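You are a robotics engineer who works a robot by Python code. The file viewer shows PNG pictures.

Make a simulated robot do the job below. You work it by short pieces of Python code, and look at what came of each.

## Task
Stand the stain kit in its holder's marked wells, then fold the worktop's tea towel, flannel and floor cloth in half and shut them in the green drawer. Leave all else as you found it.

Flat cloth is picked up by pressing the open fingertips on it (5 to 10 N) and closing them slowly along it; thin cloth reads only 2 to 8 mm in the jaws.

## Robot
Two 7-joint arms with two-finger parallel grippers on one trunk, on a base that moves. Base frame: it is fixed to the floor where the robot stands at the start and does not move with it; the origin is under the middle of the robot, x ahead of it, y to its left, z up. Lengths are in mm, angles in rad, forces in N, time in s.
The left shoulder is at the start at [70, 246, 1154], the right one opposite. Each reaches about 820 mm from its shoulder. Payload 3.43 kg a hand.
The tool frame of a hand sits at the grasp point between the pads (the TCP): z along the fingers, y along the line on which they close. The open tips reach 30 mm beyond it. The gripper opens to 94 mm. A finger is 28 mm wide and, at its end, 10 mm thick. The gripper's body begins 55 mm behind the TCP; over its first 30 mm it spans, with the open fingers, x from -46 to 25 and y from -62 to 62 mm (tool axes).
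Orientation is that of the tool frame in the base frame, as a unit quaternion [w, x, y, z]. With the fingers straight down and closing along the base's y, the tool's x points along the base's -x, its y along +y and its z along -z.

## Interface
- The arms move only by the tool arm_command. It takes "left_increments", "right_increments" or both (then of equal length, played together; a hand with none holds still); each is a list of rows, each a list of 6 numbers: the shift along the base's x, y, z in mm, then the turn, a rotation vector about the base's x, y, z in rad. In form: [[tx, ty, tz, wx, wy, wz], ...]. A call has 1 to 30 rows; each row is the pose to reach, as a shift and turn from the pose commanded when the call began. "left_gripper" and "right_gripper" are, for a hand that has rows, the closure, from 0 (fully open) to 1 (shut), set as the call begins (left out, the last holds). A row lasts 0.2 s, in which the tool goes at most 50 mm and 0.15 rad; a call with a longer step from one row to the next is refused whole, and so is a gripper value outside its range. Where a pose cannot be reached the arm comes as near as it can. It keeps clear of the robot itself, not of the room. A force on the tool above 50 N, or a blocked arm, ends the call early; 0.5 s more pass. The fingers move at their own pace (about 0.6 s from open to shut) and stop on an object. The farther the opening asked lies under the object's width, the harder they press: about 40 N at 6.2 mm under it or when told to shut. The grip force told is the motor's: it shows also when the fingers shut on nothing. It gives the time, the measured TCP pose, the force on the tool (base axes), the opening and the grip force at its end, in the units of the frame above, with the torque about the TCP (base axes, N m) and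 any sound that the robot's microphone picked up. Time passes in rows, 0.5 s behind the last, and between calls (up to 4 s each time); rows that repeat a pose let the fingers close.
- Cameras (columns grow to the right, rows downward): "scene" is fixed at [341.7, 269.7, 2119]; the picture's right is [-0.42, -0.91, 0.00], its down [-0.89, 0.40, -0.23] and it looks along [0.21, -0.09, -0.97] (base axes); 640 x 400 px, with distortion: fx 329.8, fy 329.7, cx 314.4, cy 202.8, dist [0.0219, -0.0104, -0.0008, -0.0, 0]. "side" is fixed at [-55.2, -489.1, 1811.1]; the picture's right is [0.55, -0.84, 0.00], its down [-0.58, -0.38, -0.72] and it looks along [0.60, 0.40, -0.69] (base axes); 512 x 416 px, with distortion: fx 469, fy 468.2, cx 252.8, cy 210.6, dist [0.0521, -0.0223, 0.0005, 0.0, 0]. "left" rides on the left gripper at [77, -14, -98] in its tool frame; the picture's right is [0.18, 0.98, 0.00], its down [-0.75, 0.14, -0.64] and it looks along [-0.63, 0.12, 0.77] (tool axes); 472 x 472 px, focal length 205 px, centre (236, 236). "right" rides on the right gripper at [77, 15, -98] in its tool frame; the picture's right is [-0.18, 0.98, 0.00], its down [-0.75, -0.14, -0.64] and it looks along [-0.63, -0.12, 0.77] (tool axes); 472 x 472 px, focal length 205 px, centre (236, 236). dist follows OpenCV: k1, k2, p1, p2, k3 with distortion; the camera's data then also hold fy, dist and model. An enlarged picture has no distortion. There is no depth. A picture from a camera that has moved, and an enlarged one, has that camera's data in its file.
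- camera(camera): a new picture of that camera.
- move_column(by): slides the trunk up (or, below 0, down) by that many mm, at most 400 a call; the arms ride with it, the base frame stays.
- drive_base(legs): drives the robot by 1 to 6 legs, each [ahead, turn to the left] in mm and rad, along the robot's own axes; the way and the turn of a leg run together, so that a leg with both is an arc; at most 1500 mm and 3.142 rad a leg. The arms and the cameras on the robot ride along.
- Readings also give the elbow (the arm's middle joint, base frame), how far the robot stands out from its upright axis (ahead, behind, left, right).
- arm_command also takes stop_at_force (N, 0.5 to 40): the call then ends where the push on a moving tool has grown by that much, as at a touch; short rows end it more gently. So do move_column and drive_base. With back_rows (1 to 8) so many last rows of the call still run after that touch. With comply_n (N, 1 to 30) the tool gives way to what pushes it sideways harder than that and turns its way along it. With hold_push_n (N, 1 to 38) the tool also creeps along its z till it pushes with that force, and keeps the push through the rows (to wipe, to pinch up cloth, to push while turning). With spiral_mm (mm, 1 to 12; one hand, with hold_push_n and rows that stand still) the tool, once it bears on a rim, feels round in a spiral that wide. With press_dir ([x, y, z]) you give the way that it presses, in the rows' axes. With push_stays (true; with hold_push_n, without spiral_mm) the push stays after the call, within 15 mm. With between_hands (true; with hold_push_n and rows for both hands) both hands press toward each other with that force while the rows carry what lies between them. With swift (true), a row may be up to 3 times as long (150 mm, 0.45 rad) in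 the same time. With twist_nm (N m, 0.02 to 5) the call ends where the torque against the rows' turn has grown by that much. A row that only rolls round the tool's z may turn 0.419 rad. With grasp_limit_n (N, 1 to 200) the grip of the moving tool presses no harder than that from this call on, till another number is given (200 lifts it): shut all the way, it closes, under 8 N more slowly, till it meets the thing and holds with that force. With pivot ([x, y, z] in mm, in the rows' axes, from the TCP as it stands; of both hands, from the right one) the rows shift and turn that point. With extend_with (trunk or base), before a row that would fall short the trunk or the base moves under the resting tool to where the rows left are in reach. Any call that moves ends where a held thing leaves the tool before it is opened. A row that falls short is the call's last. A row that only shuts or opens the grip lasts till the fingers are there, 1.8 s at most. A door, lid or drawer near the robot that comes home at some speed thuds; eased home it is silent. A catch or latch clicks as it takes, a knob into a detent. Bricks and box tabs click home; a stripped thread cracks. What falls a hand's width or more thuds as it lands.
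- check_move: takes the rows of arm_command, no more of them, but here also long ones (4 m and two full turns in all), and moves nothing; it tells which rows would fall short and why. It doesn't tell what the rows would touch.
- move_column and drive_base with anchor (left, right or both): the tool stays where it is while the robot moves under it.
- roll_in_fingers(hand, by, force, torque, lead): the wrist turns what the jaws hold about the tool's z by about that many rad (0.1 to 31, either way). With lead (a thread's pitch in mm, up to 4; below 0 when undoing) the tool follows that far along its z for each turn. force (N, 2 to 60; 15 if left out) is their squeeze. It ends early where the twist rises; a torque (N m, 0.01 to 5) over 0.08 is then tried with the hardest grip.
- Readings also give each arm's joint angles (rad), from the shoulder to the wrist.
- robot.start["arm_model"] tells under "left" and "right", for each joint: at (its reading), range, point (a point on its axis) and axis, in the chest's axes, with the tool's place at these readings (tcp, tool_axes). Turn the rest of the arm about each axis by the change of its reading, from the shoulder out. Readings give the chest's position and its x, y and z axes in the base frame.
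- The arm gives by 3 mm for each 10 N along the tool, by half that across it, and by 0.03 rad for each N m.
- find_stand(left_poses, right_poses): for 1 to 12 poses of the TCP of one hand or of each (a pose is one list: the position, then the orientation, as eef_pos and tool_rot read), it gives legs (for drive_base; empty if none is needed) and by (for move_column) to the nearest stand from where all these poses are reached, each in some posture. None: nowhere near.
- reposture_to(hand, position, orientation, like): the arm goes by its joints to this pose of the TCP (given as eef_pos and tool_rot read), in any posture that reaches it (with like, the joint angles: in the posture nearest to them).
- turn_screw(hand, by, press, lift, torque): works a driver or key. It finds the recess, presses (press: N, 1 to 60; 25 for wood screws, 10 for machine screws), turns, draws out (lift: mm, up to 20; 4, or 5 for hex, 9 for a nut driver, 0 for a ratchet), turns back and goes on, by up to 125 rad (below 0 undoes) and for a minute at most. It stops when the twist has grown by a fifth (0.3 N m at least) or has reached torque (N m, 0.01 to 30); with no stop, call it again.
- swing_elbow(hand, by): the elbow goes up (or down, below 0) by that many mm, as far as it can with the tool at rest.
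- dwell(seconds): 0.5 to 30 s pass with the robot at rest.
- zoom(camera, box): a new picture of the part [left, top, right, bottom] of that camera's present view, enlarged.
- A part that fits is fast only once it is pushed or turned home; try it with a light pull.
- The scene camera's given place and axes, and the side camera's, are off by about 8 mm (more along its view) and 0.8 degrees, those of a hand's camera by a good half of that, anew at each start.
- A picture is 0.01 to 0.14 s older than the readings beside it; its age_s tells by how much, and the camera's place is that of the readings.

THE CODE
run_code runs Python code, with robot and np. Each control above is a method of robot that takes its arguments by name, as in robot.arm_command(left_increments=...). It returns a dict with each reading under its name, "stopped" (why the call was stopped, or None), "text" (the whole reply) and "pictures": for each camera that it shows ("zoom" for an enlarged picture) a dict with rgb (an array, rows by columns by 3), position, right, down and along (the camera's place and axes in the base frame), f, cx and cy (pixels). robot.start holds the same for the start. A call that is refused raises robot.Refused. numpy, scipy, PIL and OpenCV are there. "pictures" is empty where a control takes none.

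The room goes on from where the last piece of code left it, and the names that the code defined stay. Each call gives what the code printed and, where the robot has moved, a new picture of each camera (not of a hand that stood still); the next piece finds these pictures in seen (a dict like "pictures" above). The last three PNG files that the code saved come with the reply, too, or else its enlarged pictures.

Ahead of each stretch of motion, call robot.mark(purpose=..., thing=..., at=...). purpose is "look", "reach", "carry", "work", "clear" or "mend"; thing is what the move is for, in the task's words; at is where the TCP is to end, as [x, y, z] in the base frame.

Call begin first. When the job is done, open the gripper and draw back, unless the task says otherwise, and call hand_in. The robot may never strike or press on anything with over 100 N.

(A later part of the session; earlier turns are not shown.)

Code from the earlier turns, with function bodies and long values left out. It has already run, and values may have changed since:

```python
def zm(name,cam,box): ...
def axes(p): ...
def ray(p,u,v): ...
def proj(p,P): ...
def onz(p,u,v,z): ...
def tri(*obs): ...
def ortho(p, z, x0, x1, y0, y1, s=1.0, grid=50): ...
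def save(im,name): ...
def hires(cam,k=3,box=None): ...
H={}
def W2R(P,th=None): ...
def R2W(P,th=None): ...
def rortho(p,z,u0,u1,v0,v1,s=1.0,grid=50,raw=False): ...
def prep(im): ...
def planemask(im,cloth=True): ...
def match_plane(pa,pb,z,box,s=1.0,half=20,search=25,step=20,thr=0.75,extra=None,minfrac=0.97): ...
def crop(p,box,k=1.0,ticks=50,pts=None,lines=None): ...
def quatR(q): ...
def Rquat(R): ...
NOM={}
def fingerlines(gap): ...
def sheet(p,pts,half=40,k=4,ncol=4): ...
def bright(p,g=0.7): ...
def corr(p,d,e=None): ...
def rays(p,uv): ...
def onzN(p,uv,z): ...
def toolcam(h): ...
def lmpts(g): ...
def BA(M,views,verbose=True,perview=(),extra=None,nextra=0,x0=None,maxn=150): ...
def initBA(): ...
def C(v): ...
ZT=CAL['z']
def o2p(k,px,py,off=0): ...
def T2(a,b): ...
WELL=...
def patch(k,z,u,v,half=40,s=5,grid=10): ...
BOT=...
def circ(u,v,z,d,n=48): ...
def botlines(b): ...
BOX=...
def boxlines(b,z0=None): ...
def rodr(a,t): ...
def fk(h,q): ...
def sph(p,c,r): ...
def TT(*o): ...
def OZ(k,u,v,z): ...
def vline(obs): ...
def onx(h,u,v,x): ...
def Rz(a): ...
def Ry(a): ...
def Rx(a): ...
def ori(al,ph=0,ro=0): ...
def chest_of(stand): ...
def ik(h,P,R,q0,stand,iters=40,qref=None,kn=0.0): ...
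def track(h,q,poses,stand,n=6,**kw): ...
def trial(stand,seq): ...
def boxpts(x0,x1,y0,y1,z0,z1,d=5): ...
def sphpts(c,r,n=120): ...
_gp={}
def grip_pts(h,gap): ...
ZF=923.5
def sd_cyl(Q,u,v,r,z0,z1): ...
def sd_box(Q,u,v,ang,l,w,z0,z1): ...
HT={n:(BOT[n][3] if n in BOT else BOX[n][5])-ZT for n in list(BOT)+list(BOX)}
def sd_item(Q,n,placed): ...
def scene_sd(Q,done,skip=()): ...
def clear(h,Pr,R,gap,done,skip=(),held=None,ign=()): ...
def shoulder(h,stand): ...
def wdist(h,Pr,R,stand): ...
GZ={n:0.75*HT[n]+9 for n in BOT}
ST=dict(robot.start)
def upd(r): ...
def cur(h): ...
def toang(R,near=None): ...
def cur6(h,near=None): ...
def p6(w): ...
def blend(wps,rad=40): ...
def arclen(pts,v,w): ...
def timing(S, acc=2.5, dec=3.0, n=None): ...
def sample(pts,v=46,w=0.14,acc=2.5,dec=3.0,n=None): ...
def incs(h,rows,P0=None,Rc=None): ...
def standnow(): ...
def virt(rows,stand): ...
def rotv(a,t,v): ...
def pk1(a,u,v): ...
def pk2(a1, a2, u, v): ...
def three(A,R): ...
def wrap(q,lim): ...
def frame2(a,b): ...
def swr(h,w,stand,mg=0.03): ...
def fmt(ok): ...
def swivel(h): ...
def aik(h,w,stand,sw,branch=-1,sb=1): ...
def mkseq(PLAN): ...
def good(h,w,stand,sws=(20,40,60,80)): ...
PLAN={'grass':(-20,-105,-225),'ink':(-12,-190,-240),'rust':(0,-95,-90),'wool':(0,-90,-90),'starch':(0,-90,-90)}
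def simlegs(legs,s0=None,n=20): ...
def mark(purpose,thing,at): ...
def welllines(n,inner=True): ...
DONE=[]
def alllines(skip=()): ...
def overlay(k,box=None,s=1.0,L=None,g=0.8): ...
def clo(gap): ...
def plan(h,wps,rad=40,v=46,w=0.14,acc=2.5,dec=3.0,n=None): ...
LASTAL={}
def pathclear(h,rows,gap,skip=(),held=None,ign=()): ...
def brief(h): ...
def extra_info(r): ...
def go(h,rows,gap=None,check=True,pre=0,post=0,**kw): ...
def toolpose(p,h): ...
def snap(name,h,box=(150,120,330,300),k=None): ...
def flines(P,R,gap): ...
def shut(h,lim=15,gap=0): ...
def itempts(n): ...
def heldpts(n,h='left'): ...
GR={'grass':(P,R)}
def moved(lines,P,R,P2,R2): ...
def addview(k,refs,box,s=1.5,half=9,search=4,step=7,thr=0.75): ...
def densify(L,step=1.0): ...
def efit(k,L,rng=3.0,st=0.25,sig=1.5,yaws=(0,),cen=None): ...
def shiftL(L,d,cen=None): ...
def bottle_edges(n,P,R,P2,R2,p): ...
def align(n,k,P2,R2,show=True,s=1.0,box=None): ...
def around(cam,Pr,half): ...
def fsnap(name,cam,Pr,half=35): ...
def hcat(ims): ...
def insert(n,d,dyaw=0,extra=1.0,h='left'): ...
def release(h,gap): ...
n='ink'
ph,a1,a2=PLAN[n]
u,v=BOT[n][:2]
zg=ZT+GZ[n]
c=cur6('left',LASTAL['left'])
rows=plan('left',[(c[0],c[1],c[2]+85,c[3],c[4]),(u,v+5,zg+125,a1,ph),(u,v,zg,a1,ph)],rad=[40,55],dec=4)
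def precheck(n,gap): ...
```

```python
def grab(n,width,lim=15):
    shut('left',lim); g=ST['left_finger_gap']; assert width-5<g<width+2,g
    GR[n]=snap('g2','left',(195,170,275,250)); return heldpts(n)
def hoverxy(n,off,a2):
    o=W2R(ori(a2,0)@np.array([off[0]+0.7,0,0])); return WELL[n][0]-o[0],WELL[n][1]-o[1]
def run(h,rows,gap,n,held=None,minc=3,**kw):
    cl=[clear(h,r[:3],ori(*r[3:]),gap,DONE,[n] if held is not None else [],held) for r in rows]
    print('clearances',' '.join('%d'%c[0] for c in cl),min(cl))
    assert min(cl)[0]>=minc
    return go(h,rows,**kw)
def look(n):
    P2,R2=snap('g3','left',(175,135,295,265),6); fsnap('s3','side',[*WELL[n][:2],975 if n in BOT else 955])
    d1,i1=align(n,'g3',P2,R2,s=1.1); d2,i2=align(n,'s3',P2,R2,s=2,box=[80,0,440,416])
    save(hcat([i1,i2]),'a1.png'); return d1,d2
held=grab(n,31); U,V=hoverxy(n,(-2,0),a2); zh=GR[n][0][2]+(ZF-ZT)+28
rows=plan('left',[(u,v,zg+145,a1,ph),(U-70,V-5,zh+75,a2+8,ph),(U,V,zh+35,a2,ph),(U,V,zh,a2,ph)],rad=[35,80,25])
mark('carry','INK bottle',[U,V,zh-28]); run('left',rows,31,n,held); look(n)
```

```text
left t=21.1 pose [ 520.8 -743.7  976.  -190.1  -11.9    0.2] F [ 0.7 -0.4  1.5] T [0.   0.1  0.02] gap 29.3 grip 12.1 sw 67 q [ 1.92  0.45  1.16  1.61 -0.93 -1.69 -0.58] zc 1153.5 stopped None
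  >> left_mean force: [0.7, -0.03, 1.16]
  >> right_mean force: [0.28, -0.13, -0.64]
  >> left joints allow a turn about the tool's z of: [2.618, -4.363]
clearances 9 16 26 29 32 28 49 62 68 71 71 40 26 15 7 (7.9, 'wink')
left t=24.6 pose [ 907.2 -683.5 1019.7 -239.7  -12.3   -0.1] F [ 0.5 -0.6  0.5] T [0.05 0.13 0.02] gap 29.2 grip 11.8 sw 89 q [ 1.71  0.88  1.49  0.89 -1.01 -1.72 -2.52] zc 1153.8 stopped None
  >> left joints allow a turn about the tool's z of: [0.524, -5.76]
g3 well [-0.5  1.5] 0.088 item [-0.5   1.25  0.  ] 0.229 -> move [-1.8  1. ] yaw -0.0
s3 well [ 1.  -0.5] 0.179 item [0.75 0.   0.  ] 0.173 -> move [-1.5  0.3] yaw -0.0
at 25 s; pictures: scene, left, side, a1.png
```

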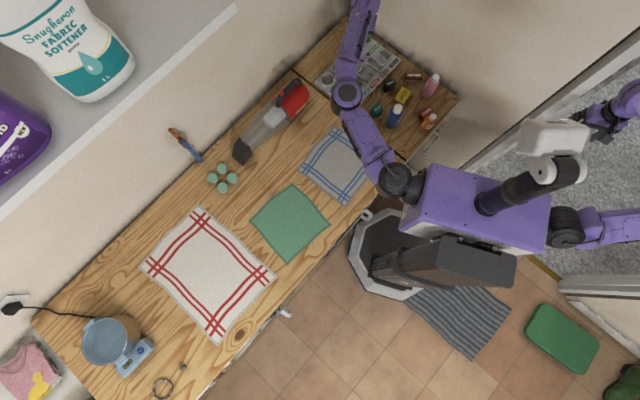

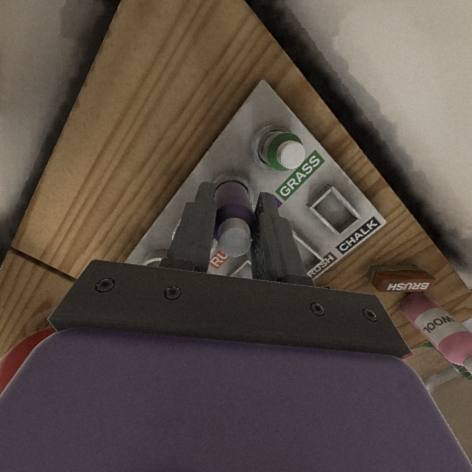

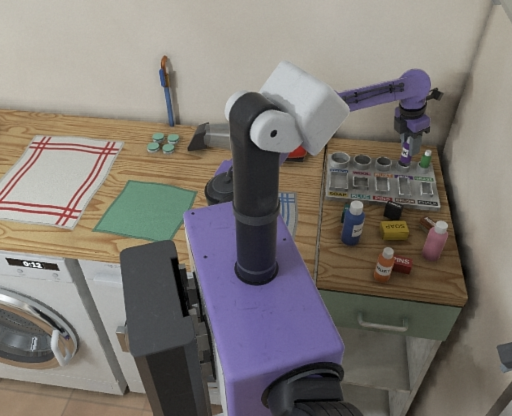

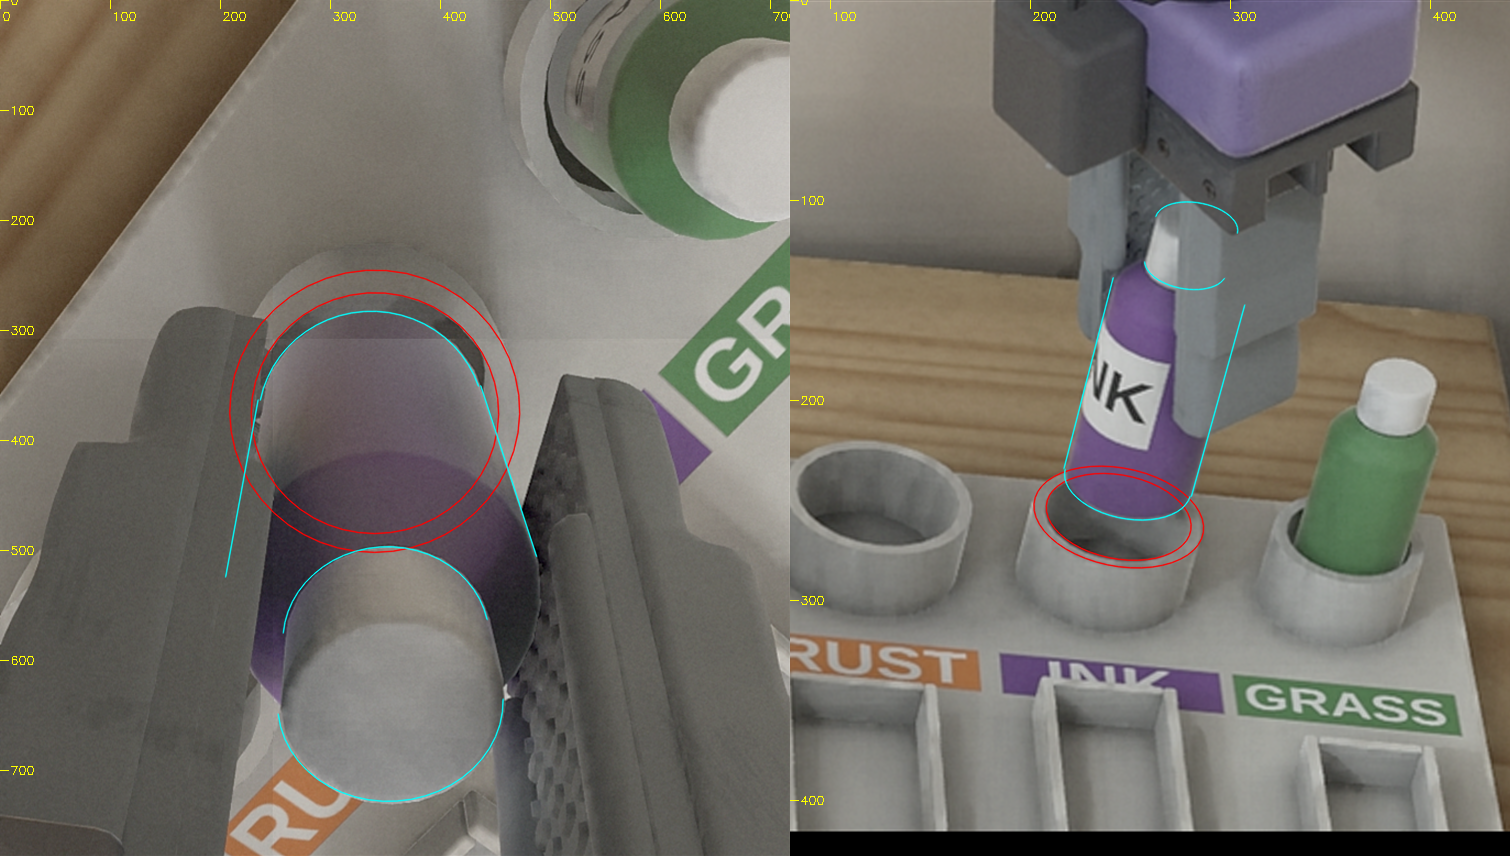

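```python
r=insert('ink',[-1.6,0.6],extra=0.7)
assert abs(cur('left')[0][2]-(GR['ink'][0][2]+ZF-ZT))<2.5
DONE.append('ink')
PLAN['rust']=(0,-165,-90)
n='rust'; ph,a1,a2=PLAN[n]; u,v=BOT[n][:2]; zg=ZT+GZ[n]
c=cur6('left',LASTAL['left'])
mark('clear','INK bottle',c[:3]+[0,0,60]); release('left',50)
rows=plan('left',[(c[0],c[1],c[2]+105,c[3],c[4]),(u,v,zg+125,a1,ph),(u,v,zg,a1,ph)],rad=[45,55],dec=4)
mark('reach','RUST bottle',rows[-1]); run('left',rows,50,n); off=precheck(n,50)
```

```text
left t=26.4 pose [ 905.2 -682.4  992.1 -240.   -12.2   -0.1] F [ 0.6 -1.5  2.7] T [0.08 0.1  0.01] gap 29.2 grip 11.9 sw 89 q [ 1.65  0.9   1.51  0.92 -1.06 -1.66 -2.54] zc 1153.0 stopped None
  >> left joints allow a turn about the tool's z of: [0.524, -5.76]
above seat by 0.5
left t=26.9 pose [ 905.3 -682.5  990.7 -240.   -12.2   -0.1] F [-0.3 -0.6  1.2] T [0.09 0.04 0.02] gap 50.2 grip 0.1 sw 89 q [ 1.64  0.9   1.51  0.92 -1.06 -1.66 -2.54] zc 1152.9 stopped None
clearances 9 13 38 67 81 111 119 111 71 47 47 55 47 15 7 7 7 (7.1, 'rust')
left t=30.7 pose [ 519.8 -554.8  987.8 -164.9    0.     0.1] F [-0.4 -0.1  0.7] T [ 0.02 -0.03  0.02] gap 50.2 grip 0.0 sw 76 q [ 2.13  1.06  1.09  2.33 -0.86 -1.68 -0.05] zc 1153.6 stopped None
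  >> left joints allow a turn about the tool's z of: [3.142, -4.363]
item shift [-1.75 -1.5   0.  ] score 0.021 offset in tool x,y [-2.4  0.6]
at 31 s; pictures: scene, left, side, a1.png
```

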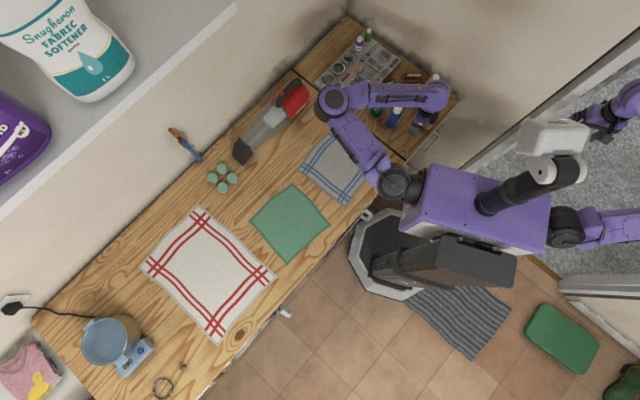

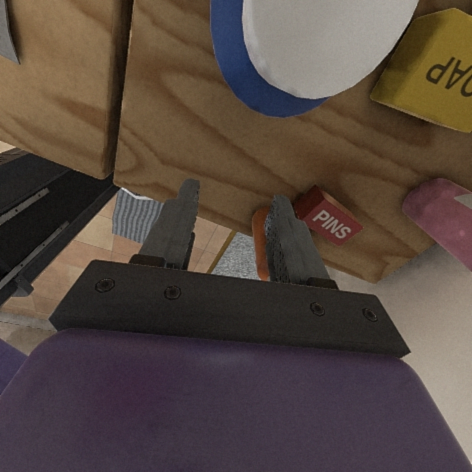

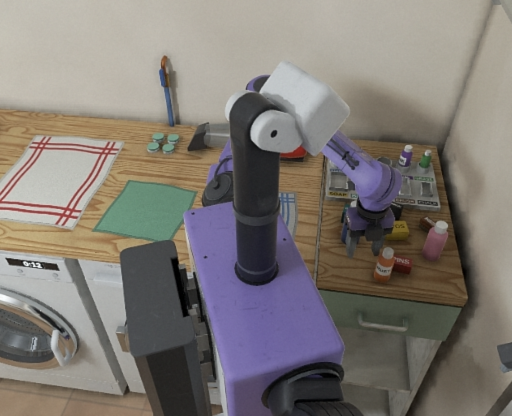

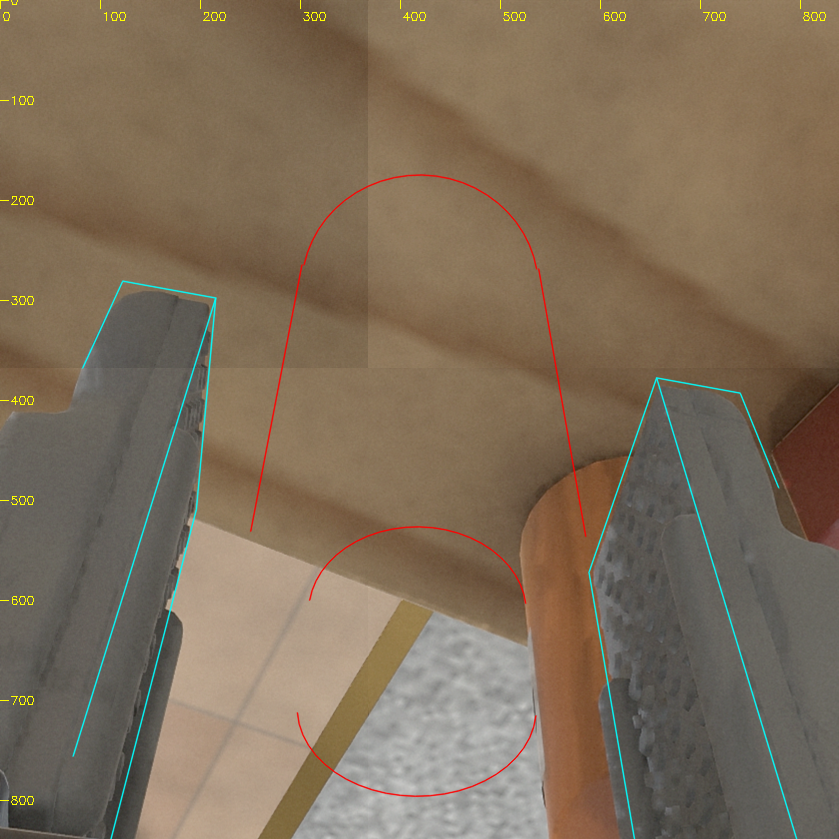

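```python
H['s4']=hires('side',6,[320,170,470,300]); H['c4']=hires('scene',6,[360,60,466,150]); H['l4']=hires('left',3,[156,80,468,300])
P,R=toolpose(H['l4'],'left')
def bl(x0,x1,y0,y1,z0,z1):
    c=[(x0,y0),(x1,y0),(x1,y1),(x0,y1),(x0,y0)]
    return [np.array([[*q,z] for q in c]) for z in(z0,z1)]+[np.array([[*q,z0],[*q,z1]]) for q in c[:4]]
GL=[(l@R.T+P,(0,255,255)) for l in bl(-25,25,-48,48,-75,-54)+bl(-46,-25,-20,20,-115,-70)]
save(hcat([overlay('s4',L=alllines()+GL),overlay('s4',L=[],box=[50,0,600,780])]),'a1.png'); save(overlay('c4',s=1.6),'b1.png'); save(overlay('l4',s=1.2),'c1.png')
```

```text
at 31 s; pictures: a1.png, b1.png, c1.png
```

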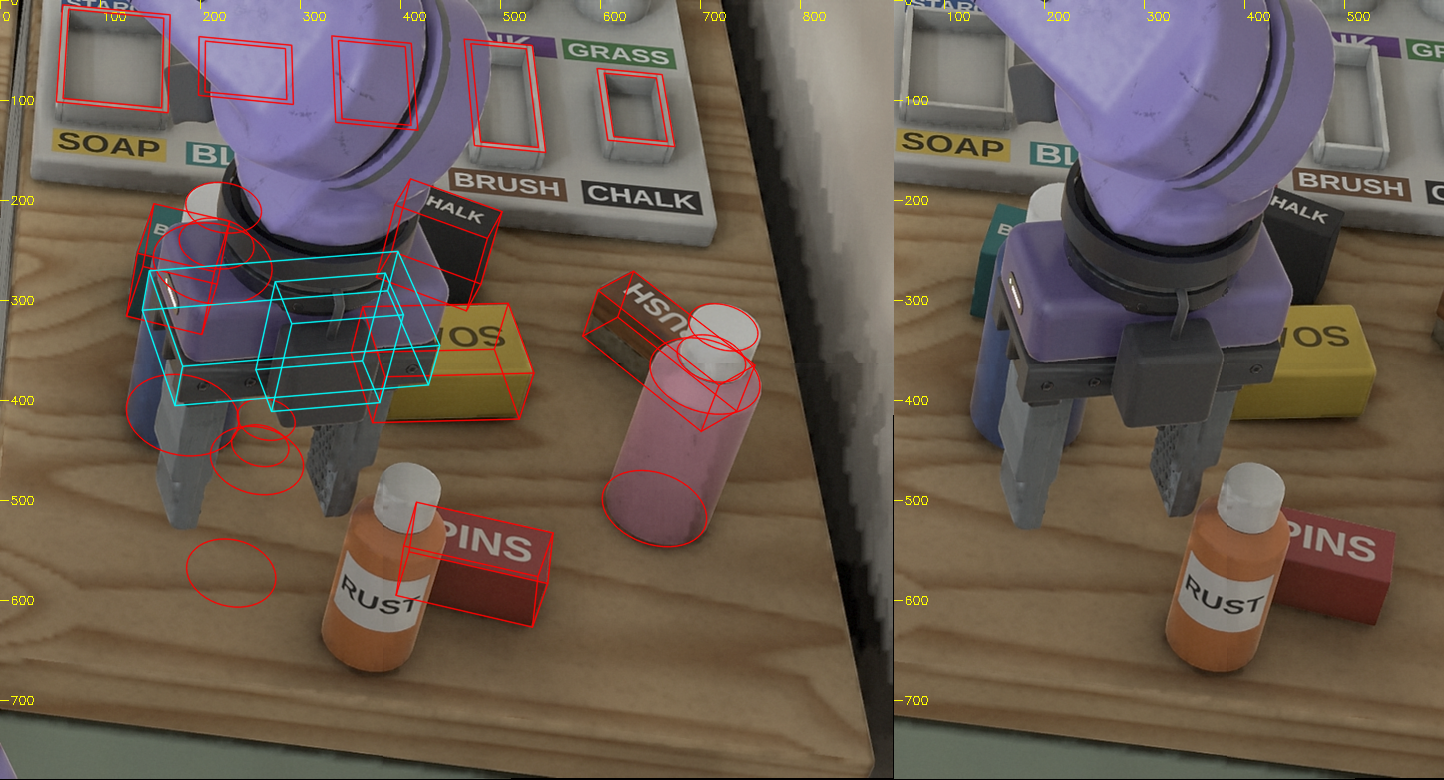

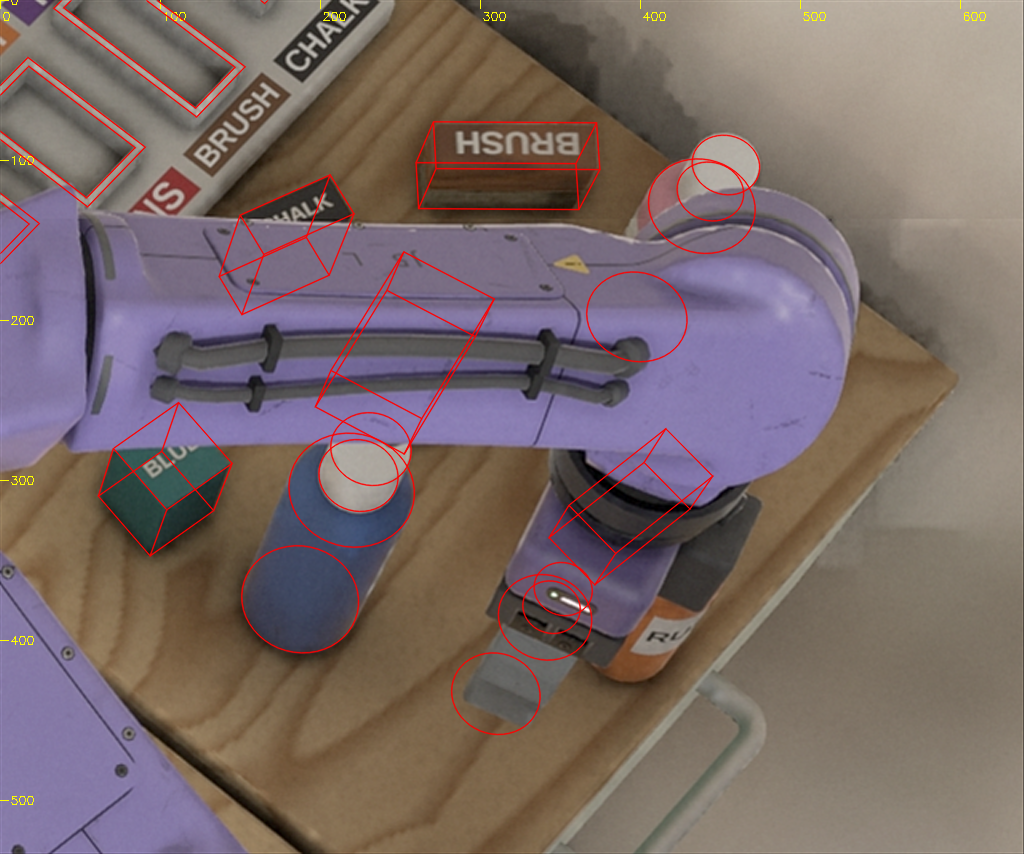

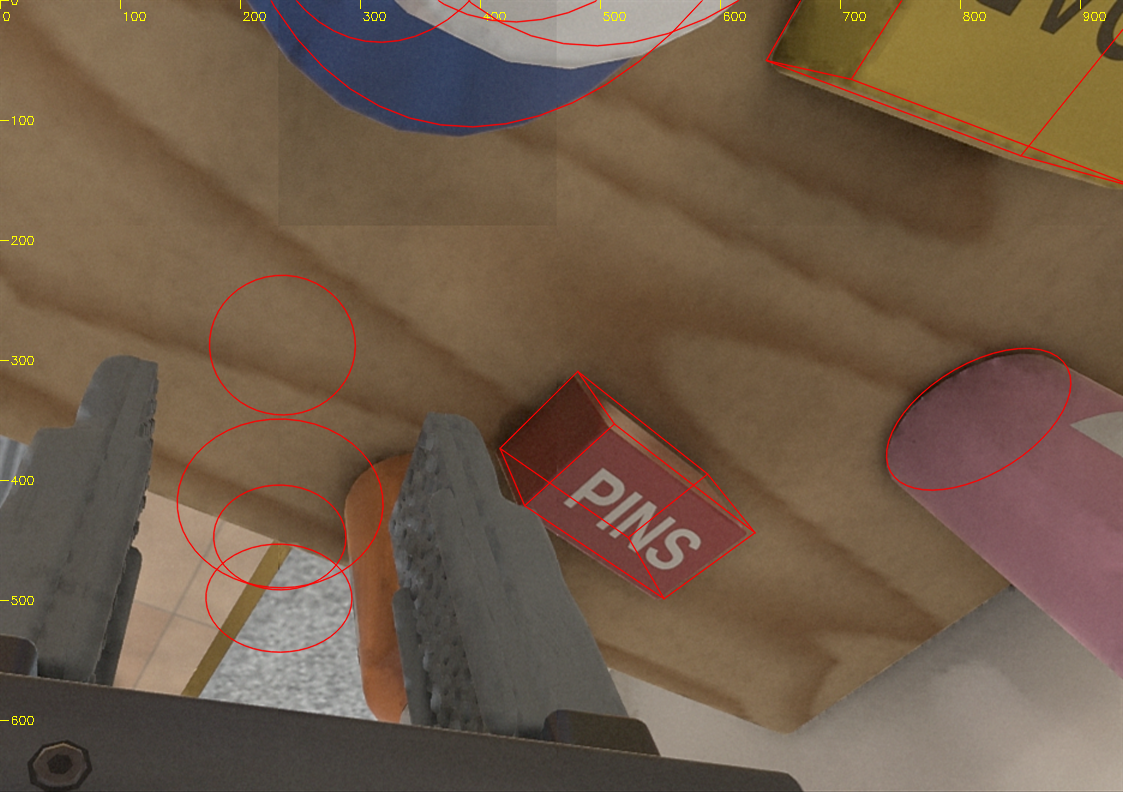

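```python
def grip_pts(h,gap):
    key=(h,round(gap))
    if key in _gp: return _gp[key]
    g=gap/2; P=[]
    for s in(1,-1):
        P.append(boxpts(-14,14,g,g+10,2,30,4)*[1,s,1]); P.append(boxpts(-16,16,g,g+15,-55,2,5)*[1,s,1]); P.append(boxpts(-16,16,g,g+15,-72,-55,8)*[1,s,1])
    P.append(boxpts(-25,25,-48,48,-75,-54,6)); P.append(boxpts(-30,30,-52,52,-115,-75,8)); P.append(boxpts(-47,-25,-22,22,-115,-55,6))
    P.append(sphpts(NOM[h][0]+[6,0,-7],28,100)); P.append(sphpts([0,0,-190],55)); P.append(sphpts([0,0,-135],42,60))
    _gp[key]=np.vstack(P); return _gp[key]
_gp.clear()
print('with the mended model, the GRASS grasp had',clear('left',np.array([534.4,-505.1,969.4]),ori(-105,-20),40,[],['grass']))
q=OZ('s4',409,483,1002); print(q)
BOT['rust'][:2]=q[:2]
P,R=toolpose(H['l4'],'left'); P=W2R(P)
for k in ['s4','c4','l4']:
    L=bottle_edges('rust',P,R,P,R,C(k))[0]; print(k,efit(k,L))
save(hcat([overlay('s4',box=[280,420,500,700],s=3),overlay('c4',box=[330,300,500,450],s=4)]),'a1.png')
print(clear('left',*cur('left'),50,DONE,[]))
```

```text
with the mended model, the GRASS grasp had (3.1, 'rust')
[ 494.61 -607.26 1002.  ]
s4 (array([ 0.25, -0.75,  0.  ]), np.float64(0.343388325554808))
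c4 (array([-1.25, -1.75,  0.  ]), np.float64(0.16257536826434144))
l4 (array([-1.75,  0.  ,  0.  ]), np.float64(0.1572540095349783))
(5.6, 'rust')
at 31 s; pictures: a1.png
```

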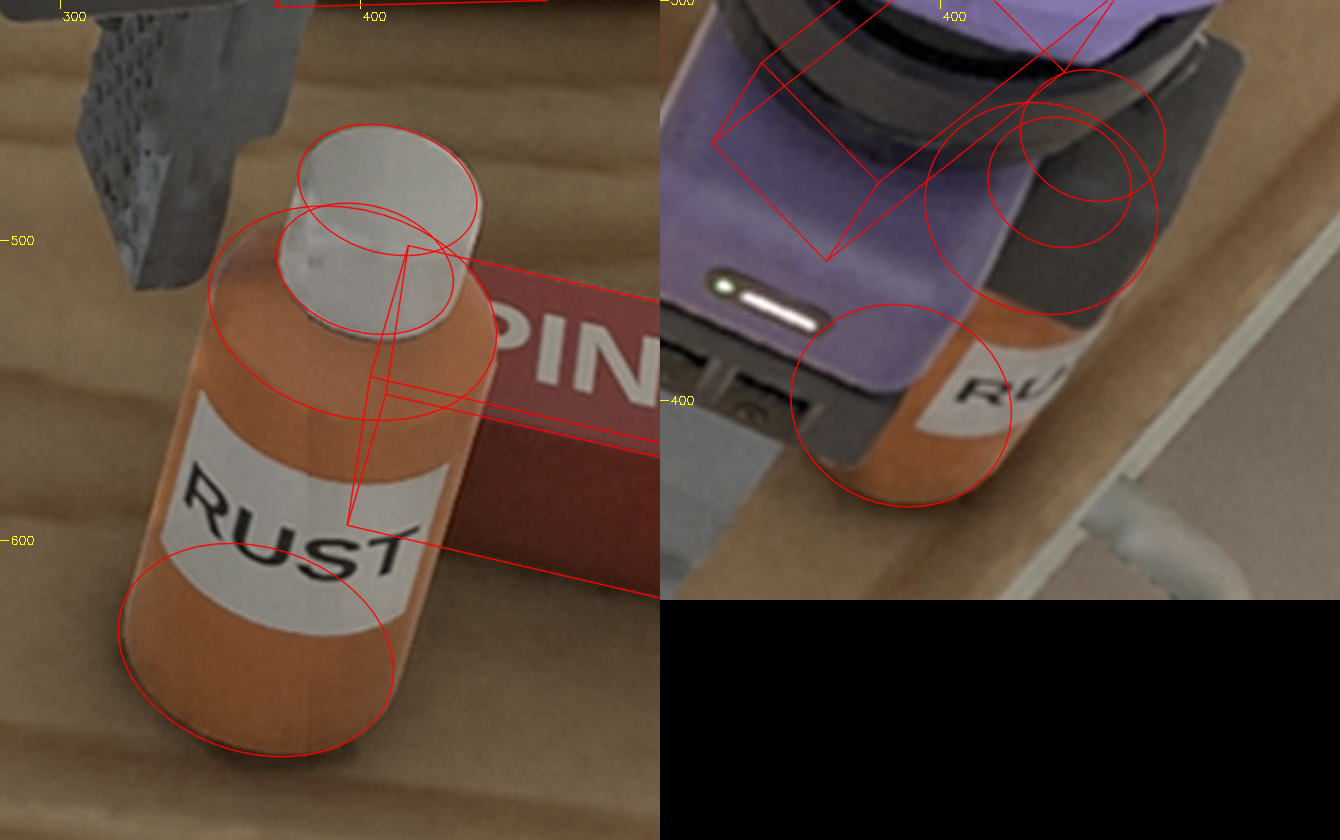

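```python
BOT['rust'][:2]=[494.2,-607.8]
def fine(h,rows,k=4):
    a=np.vstack([cur6(h,LASTAL.get(h)),rows]); t=np.arange(len(a)); tt=np.arange(1,(len(a)-1)*k+1)/k
    return np.array([np.interp(tt,t,a[:,i]) for i in range(6)]).T
def run(h,rows,gap,n,held=None,minc=4,dry=False,**kw):
    cl=[clear(h,r[:3],ori(*r[3:]),gap,DONE,[n] if held is not None else [],held) for r in fine(h,rows)]
    cl=[min(cl[i:i+4]) for i in range(0,len(cl),4)]
    print('clearances',' '.join('%d%s'%(c[0],'('+c[1]+')' if c[0]<15 else '') for c in cl))
    if dry: return
    assert min(c[0] for c in cl[1:])>=minc
    return go(h,rows,**kw)
u,v=BOT[n][:2]; c=cur6('left',LASTAL['left']); a1=-150
rows=plan('left',[(c[0],c[1],1066,c[3],0),(u,v,1066,a1,0),(u,v,zg,a1,0)],rad=[22,22],v=30,dec=3)
mark('mend','RUST bottle',rows[-1]); run('left',rows,50,n); off=precheck(n,50)
```

```text
clearances 7(rust) 8(rust) 9(rust) 17 31 26 14(rust) 7(rust) 7(rust) 7(rust)
left t=33.0 pose [ 493.7 -607.2  987.7 -150.4   -0.     0. ] F [-0.2 -0.5  0.9] T [0.08 0.   0.01] gap 50.2 grip 0.0 sw 70 q [ 2.1   0.82  1.1   2.16 -0.84 -1.58  0.19] zc 1153.8 stopped None
  >> left joints allow a turn about the tool's z of: [4.014, -4.189]
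item shift [-1.25  0.75  0.  ] score 0.302 offset in tool x,y [-0.8 -0.4]
at 33 s; pictures: scene, left, side, a1.png
```

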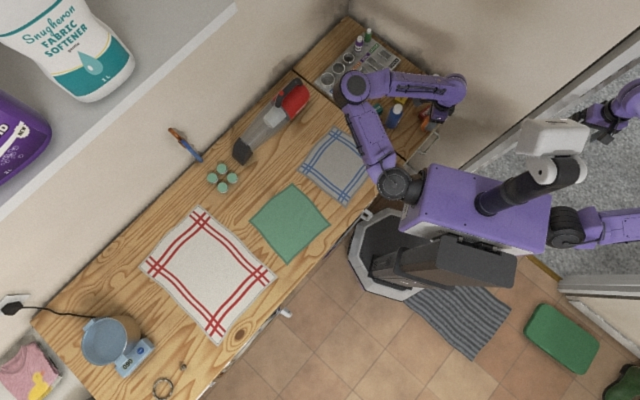

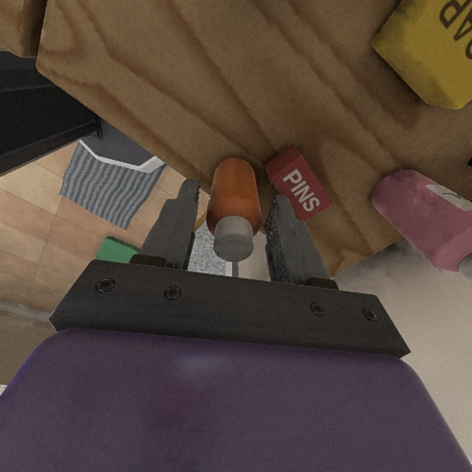

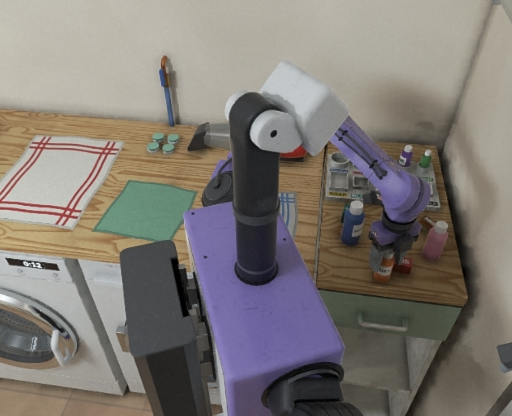

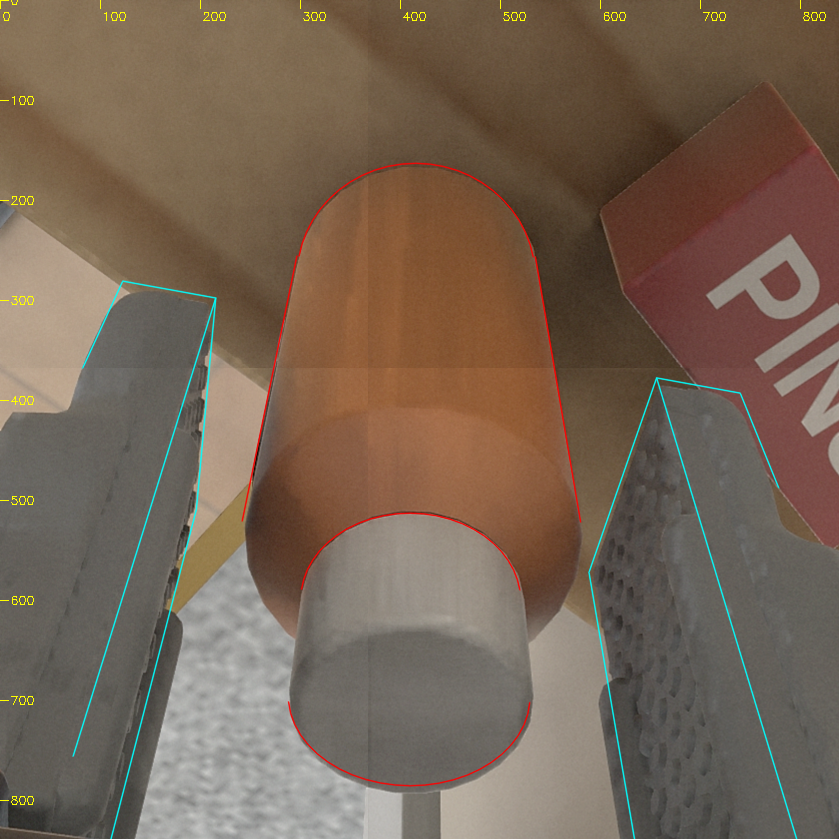

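```python
def hoverxy(n,off,a2):
    o=W2R(ori(a2,0)@np.array([off[0]+0.7,0,0])); return WELL[n][0]-o[0]-0.7,WELL[n][1]-o[1]+0.4
held=grab(n,36,18); U,V=hoverxy(n,off,a2); zh=GR[n][0][2]+(ZF-ZT)+28
rows=plan('left',[(u,v,zg+105,a1,ph),(U,V,zh+55,a2,ph),(U,V,zh,a2,ph)],rad=[50,45])
mark('carry','RUST bottle',[U,V,zh-28]); run('left',rows,36,n,held); look(n)
```

```text
left t=34.2 pose [ 493.7 -607.5  987.3 -150.    -0.     0. ] F [ 0.2 -0.1  0.7] T [0.03 0.04 0.01] gap 34.2 grip 14.8 sw 70 q [ 2.1   0.82  1.1   2.15 -0.84 -1.58  0.2 ] zc 1153.8 stopped None
  >> left_mean force: [0.1, -0.23, 0.75]
  >> right_mean force: [0.07, 0.14, -0.63]
  >> left joints allow a turn about the tool's z of: [4.014, -4.189]
clearances 2(table) 10(pins) 20 56 42 36 40 57 56 58 64 37 25 15 8(wrust)
left t=37.6 pose [ 905.8 -624.4 1031.5  -89.9    0.1    0.1] F [ 0.4 -0.2 -0.6] T [0.01 0.06 0.01] gap 34.0 grip 15.6 sw 67 q [ 2.02  0.87  0.92  0.88 -0.58 -1.84  0.06] zc 1153.9 stopped None
  >> left joints allow a turn about the tool's z of: [3.142, -3.491]
g3 well [-0.5  -0.25] 0.146 item [-0.75 -1.    0.  ] 0.239 -> move [-0.4  0.9] yaw -0.0
s3 well [0.25 0.  ] 0.174 item [ 0.25 -1.5   0.  ] 0.197 -> move [-0.6  1.6] yaw -0.0
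at 38 s; pictures: scene, left, side, a1.png
```

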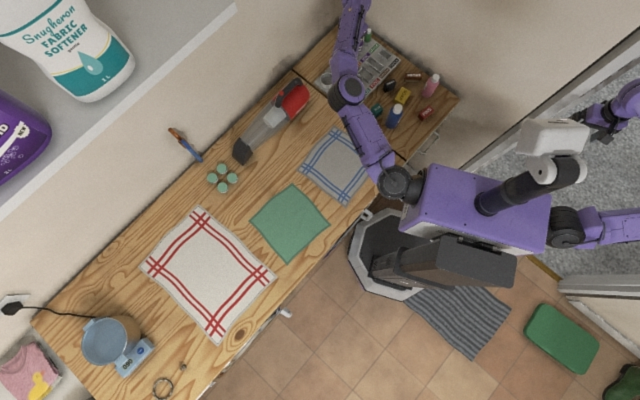

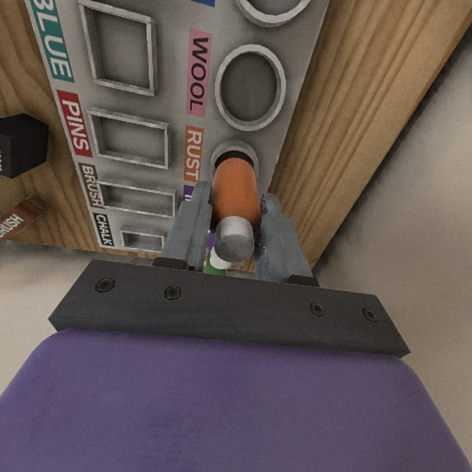

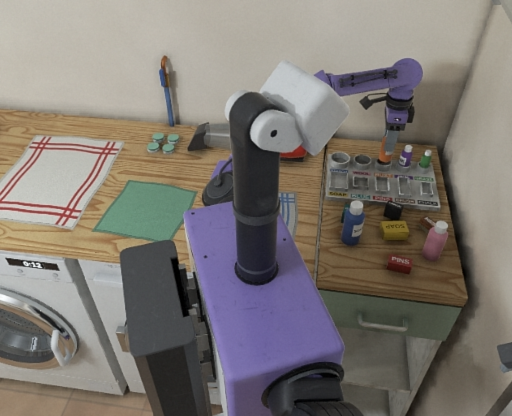

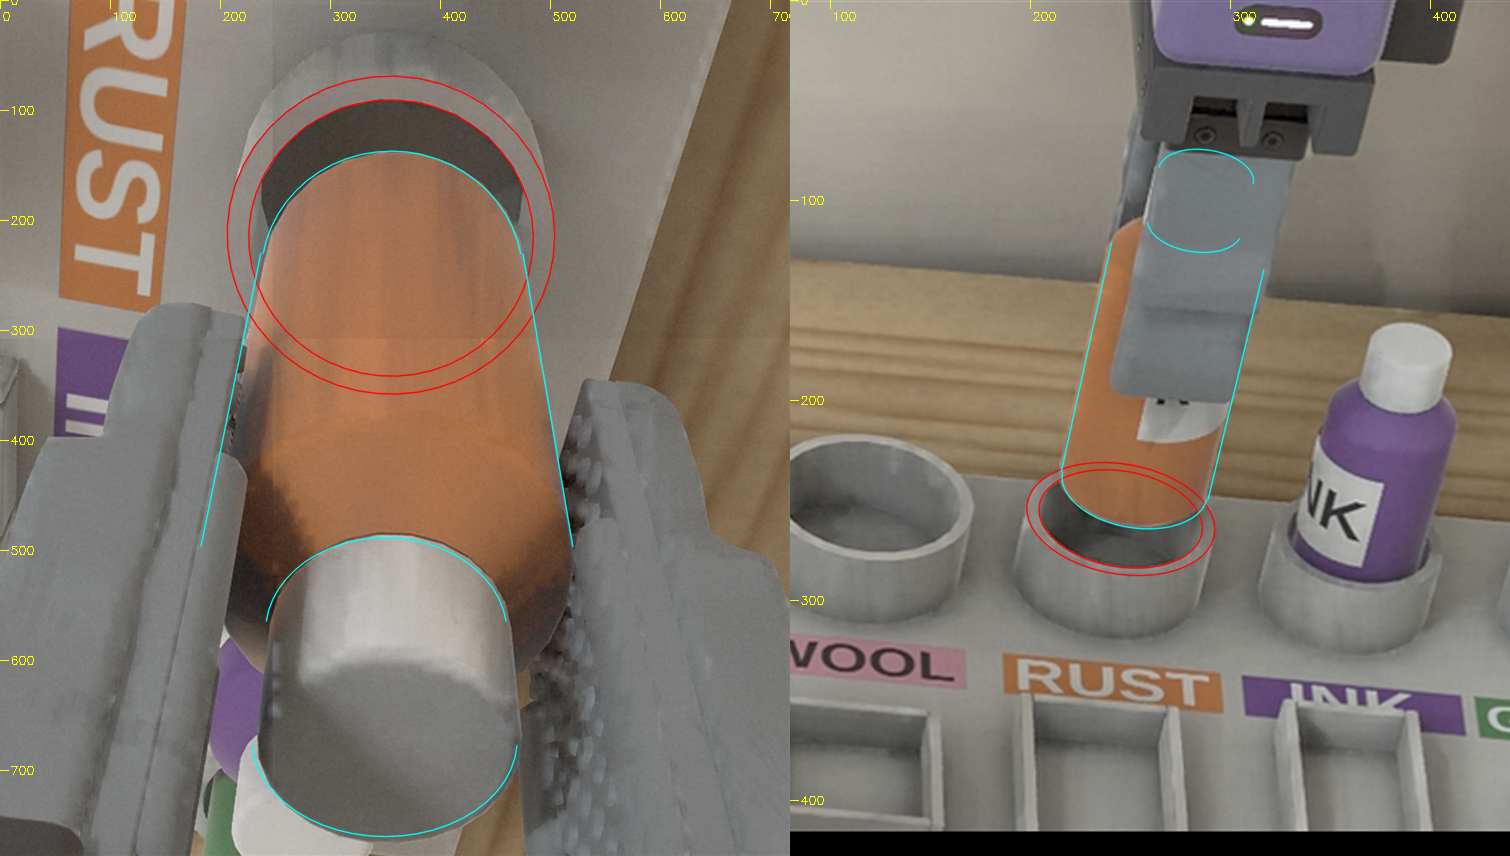

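```python
def seat(n,d,dyaw=0,gap=50):
    insert(n,d,dyaw,extra=0.7)
    assert abs(cur('left')[0][2]-(GR[n][0][2]+ZF-ZT))<2.5
    c=cur6('left',LASTAL['left'])
    mark('clear',NAME[n],c[:3]+[0,0,60]); release('left',gap); DONE.append(n); return c
NAME={n:n.upper()+' bottle' for n in BOT}; NAME.update(pins='PINS box',brush='BRUSH',chalk='CHALK',soap='SOAP',blue='BLUE cube')
def still(n):
    it=BOT[n] if n in BOT else BOX[n]; fsnap('st','side',[it[0],it[1],ZT+HT[n]/2]); P,R=cur('left')
    d,s=efit('st',bottle_edges(n,P,R,P,R,C('st'))[0] if n in BOT else boxlines(BOX[n])); print(n,'now',d,round(s,3)); return np.abs(d).max()<2 and s>0.1
assert still('wool')
c=seat('rust',[-0.4,1.2],gap=58)
n='wool'; ph,a1,a2=PLAN[n]; u,v=BOT[n][:2]; zg=ZT+GZ[n]
rows=plan('left',[(c[0],c[1],c[2]+100,c[3],c[4]),(u,v,zg+115,a1,ph),(u,v,zg,a1,ph)],rad=[45,50],dec=4)
mark('reach',NAME[n],rows[-1]); run('left',rows,58,n); off=precheck(n,58)
```

```text
wool now [ 1.   -1.25  0.  ] 0.347
left t=39.2 pose [ 905.7 -622.4 1003.4  -89.9    0.1    0.2] F [ 1.5 -0.8  2.2] T [-0.02 -0.12  0.02] gap 34.1 grip 16.1 sw 66 q [ 1.98  0.89  0.9   0.92 -0.62 -1.76  0.03] zc 1154.0 stopped None
  >> left joints allow a turn about the tool's z of: [3.142, -3.491]
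above seat by 0.5
left t=39.8 pose [ 905.6 -622.4 1001.7  -89.9    0.1    0.3] F [ 0.1 -0.1  0.4] T [0.   0.01 0.  ] gap 58.1 grip 0.1 sw 68 q [ 1.96  0.9   0.96  0.93 -0.65 -1.78  0.04] zc 1153.7 stopped None
clearances 10(rust) 10(rust) 17 38 56 71 95 82 68 54 41 16 8(wool) 8(wool) 8(wool)
left t=43.2 pose [ 582.  -729.1  998.8  -90.     0.1   -0.5] F [-0.  -0.1  0.7] T [0.01 0.01 0.01] gap 58.1 grip 0.0 sw 59 q [ 2.1   0.56  0.95  1.55 -0.65 -1.53  0.78] zc 1153.0 stopped None
  >> left joints allow a turn about the tool's z of: [4.538, -3.142]
item shift [ 0.25 -1.25  0.  ] score 0.274 offset in tool x,y [-1.  -0.1]
at 43 s; pictures: scene, left, side, a1.png
```

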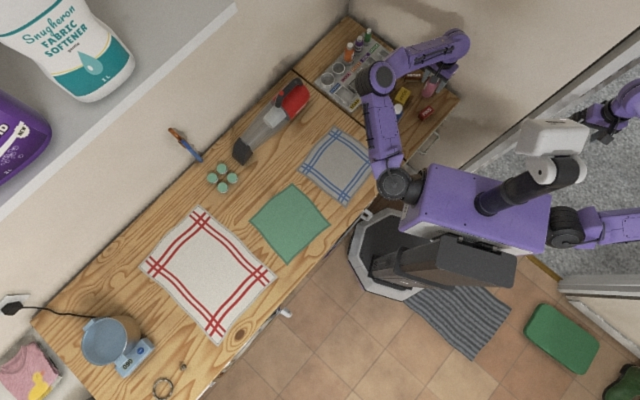

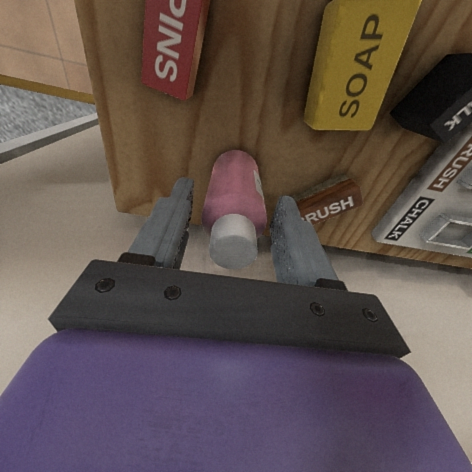

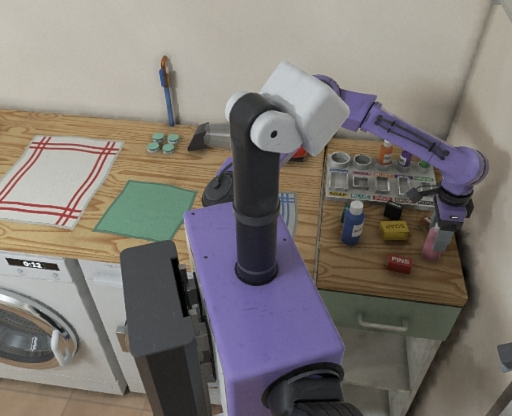

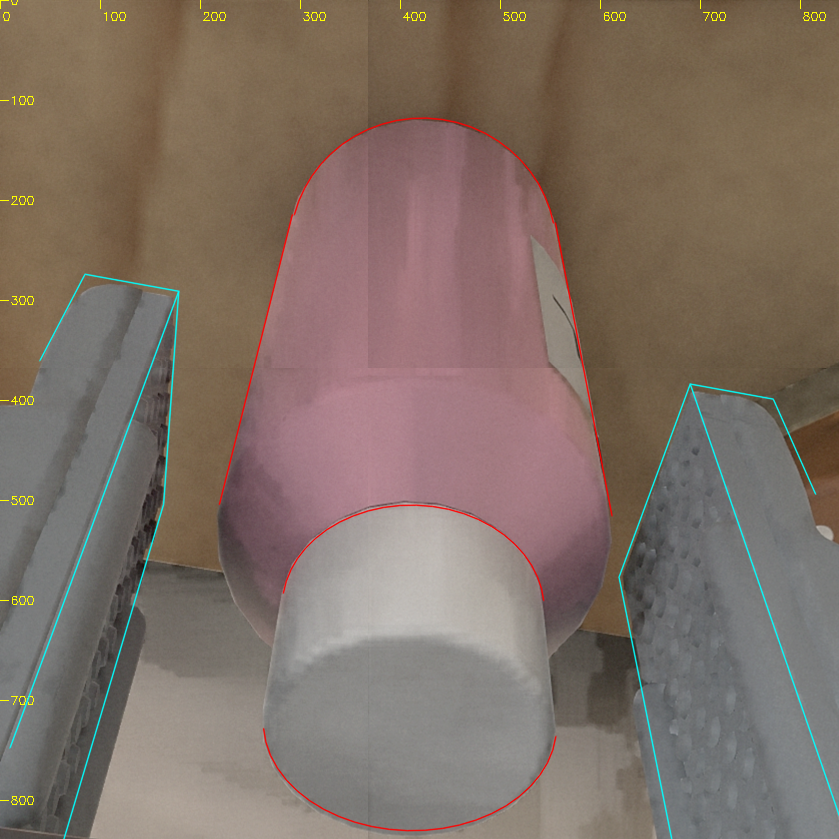

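```python
held=grab(n,42,20); U,V=hoverxy(n,off,a2); V+=0.6; zh=GR[n][0][2]+(ZF-ZT)+28
rows=plan('left',[(u,v,zg+100,a1,ph),(U-70,V-8,zh+55,a2,ph),(U,V,zh+35,a2,ph),(U,V,zh,a2,ph)],rad=[45,60,28])
mark('carry',NAME[n],[U,V,zh-28]); run('left',rows,42,n,held); look(n)
```

```text
left t=44.5 pose [ 581.5 -728.9  999.3  -90.3    0.1   -0.5] F [-0.1  0.   0.6] T [0.05 0.01 0.  ] gap 40.2 grip 17.2 sw 59 q [ 2.1   0.56  0.95  1.55 -0.65 -1.53  0.78] zc 1153.0 stopped None
  >> left_mean force: [0.02, -0.02, 0.55]
  >> right_mean force: [0.7, 0.37, 0.14]
  >> left joints allow a turn about the tool's z of: [4.538, -3.142]
clearances 2(table) 15 37 48 62 54 54 54 58 50 30 24 14(wwool) 7(wwool)
left t=47.9 pose [ 906.1 -561.  1042.8  -89.8   -0.2    0.1] F [-0.4 -0.1 -0.1] T [ 0.04 -0.02  0.01] gap 40.2 grip 17.0 sw 74 q [ 2.2   1.09  0.86  1.16 -0.66 -1.9   0.13] zc 1152.9 stopped None
  >> left joints allow a turn about the tool's z of: [3.316, -3.665]
g3 well [-0.25 -0.25] 0.143 item [-0.25 -1.75  0.  ] 0.218 -> move [-1.5 -0.6] yaw -0.0
s3 well [0.5 0. ] 0.191 item [ 1.  -1.5  0. ] 0.213 -> move [-2.  -0.6] yaw -0.0
at 48 s; pictures: scene, left, side, a1.png
```

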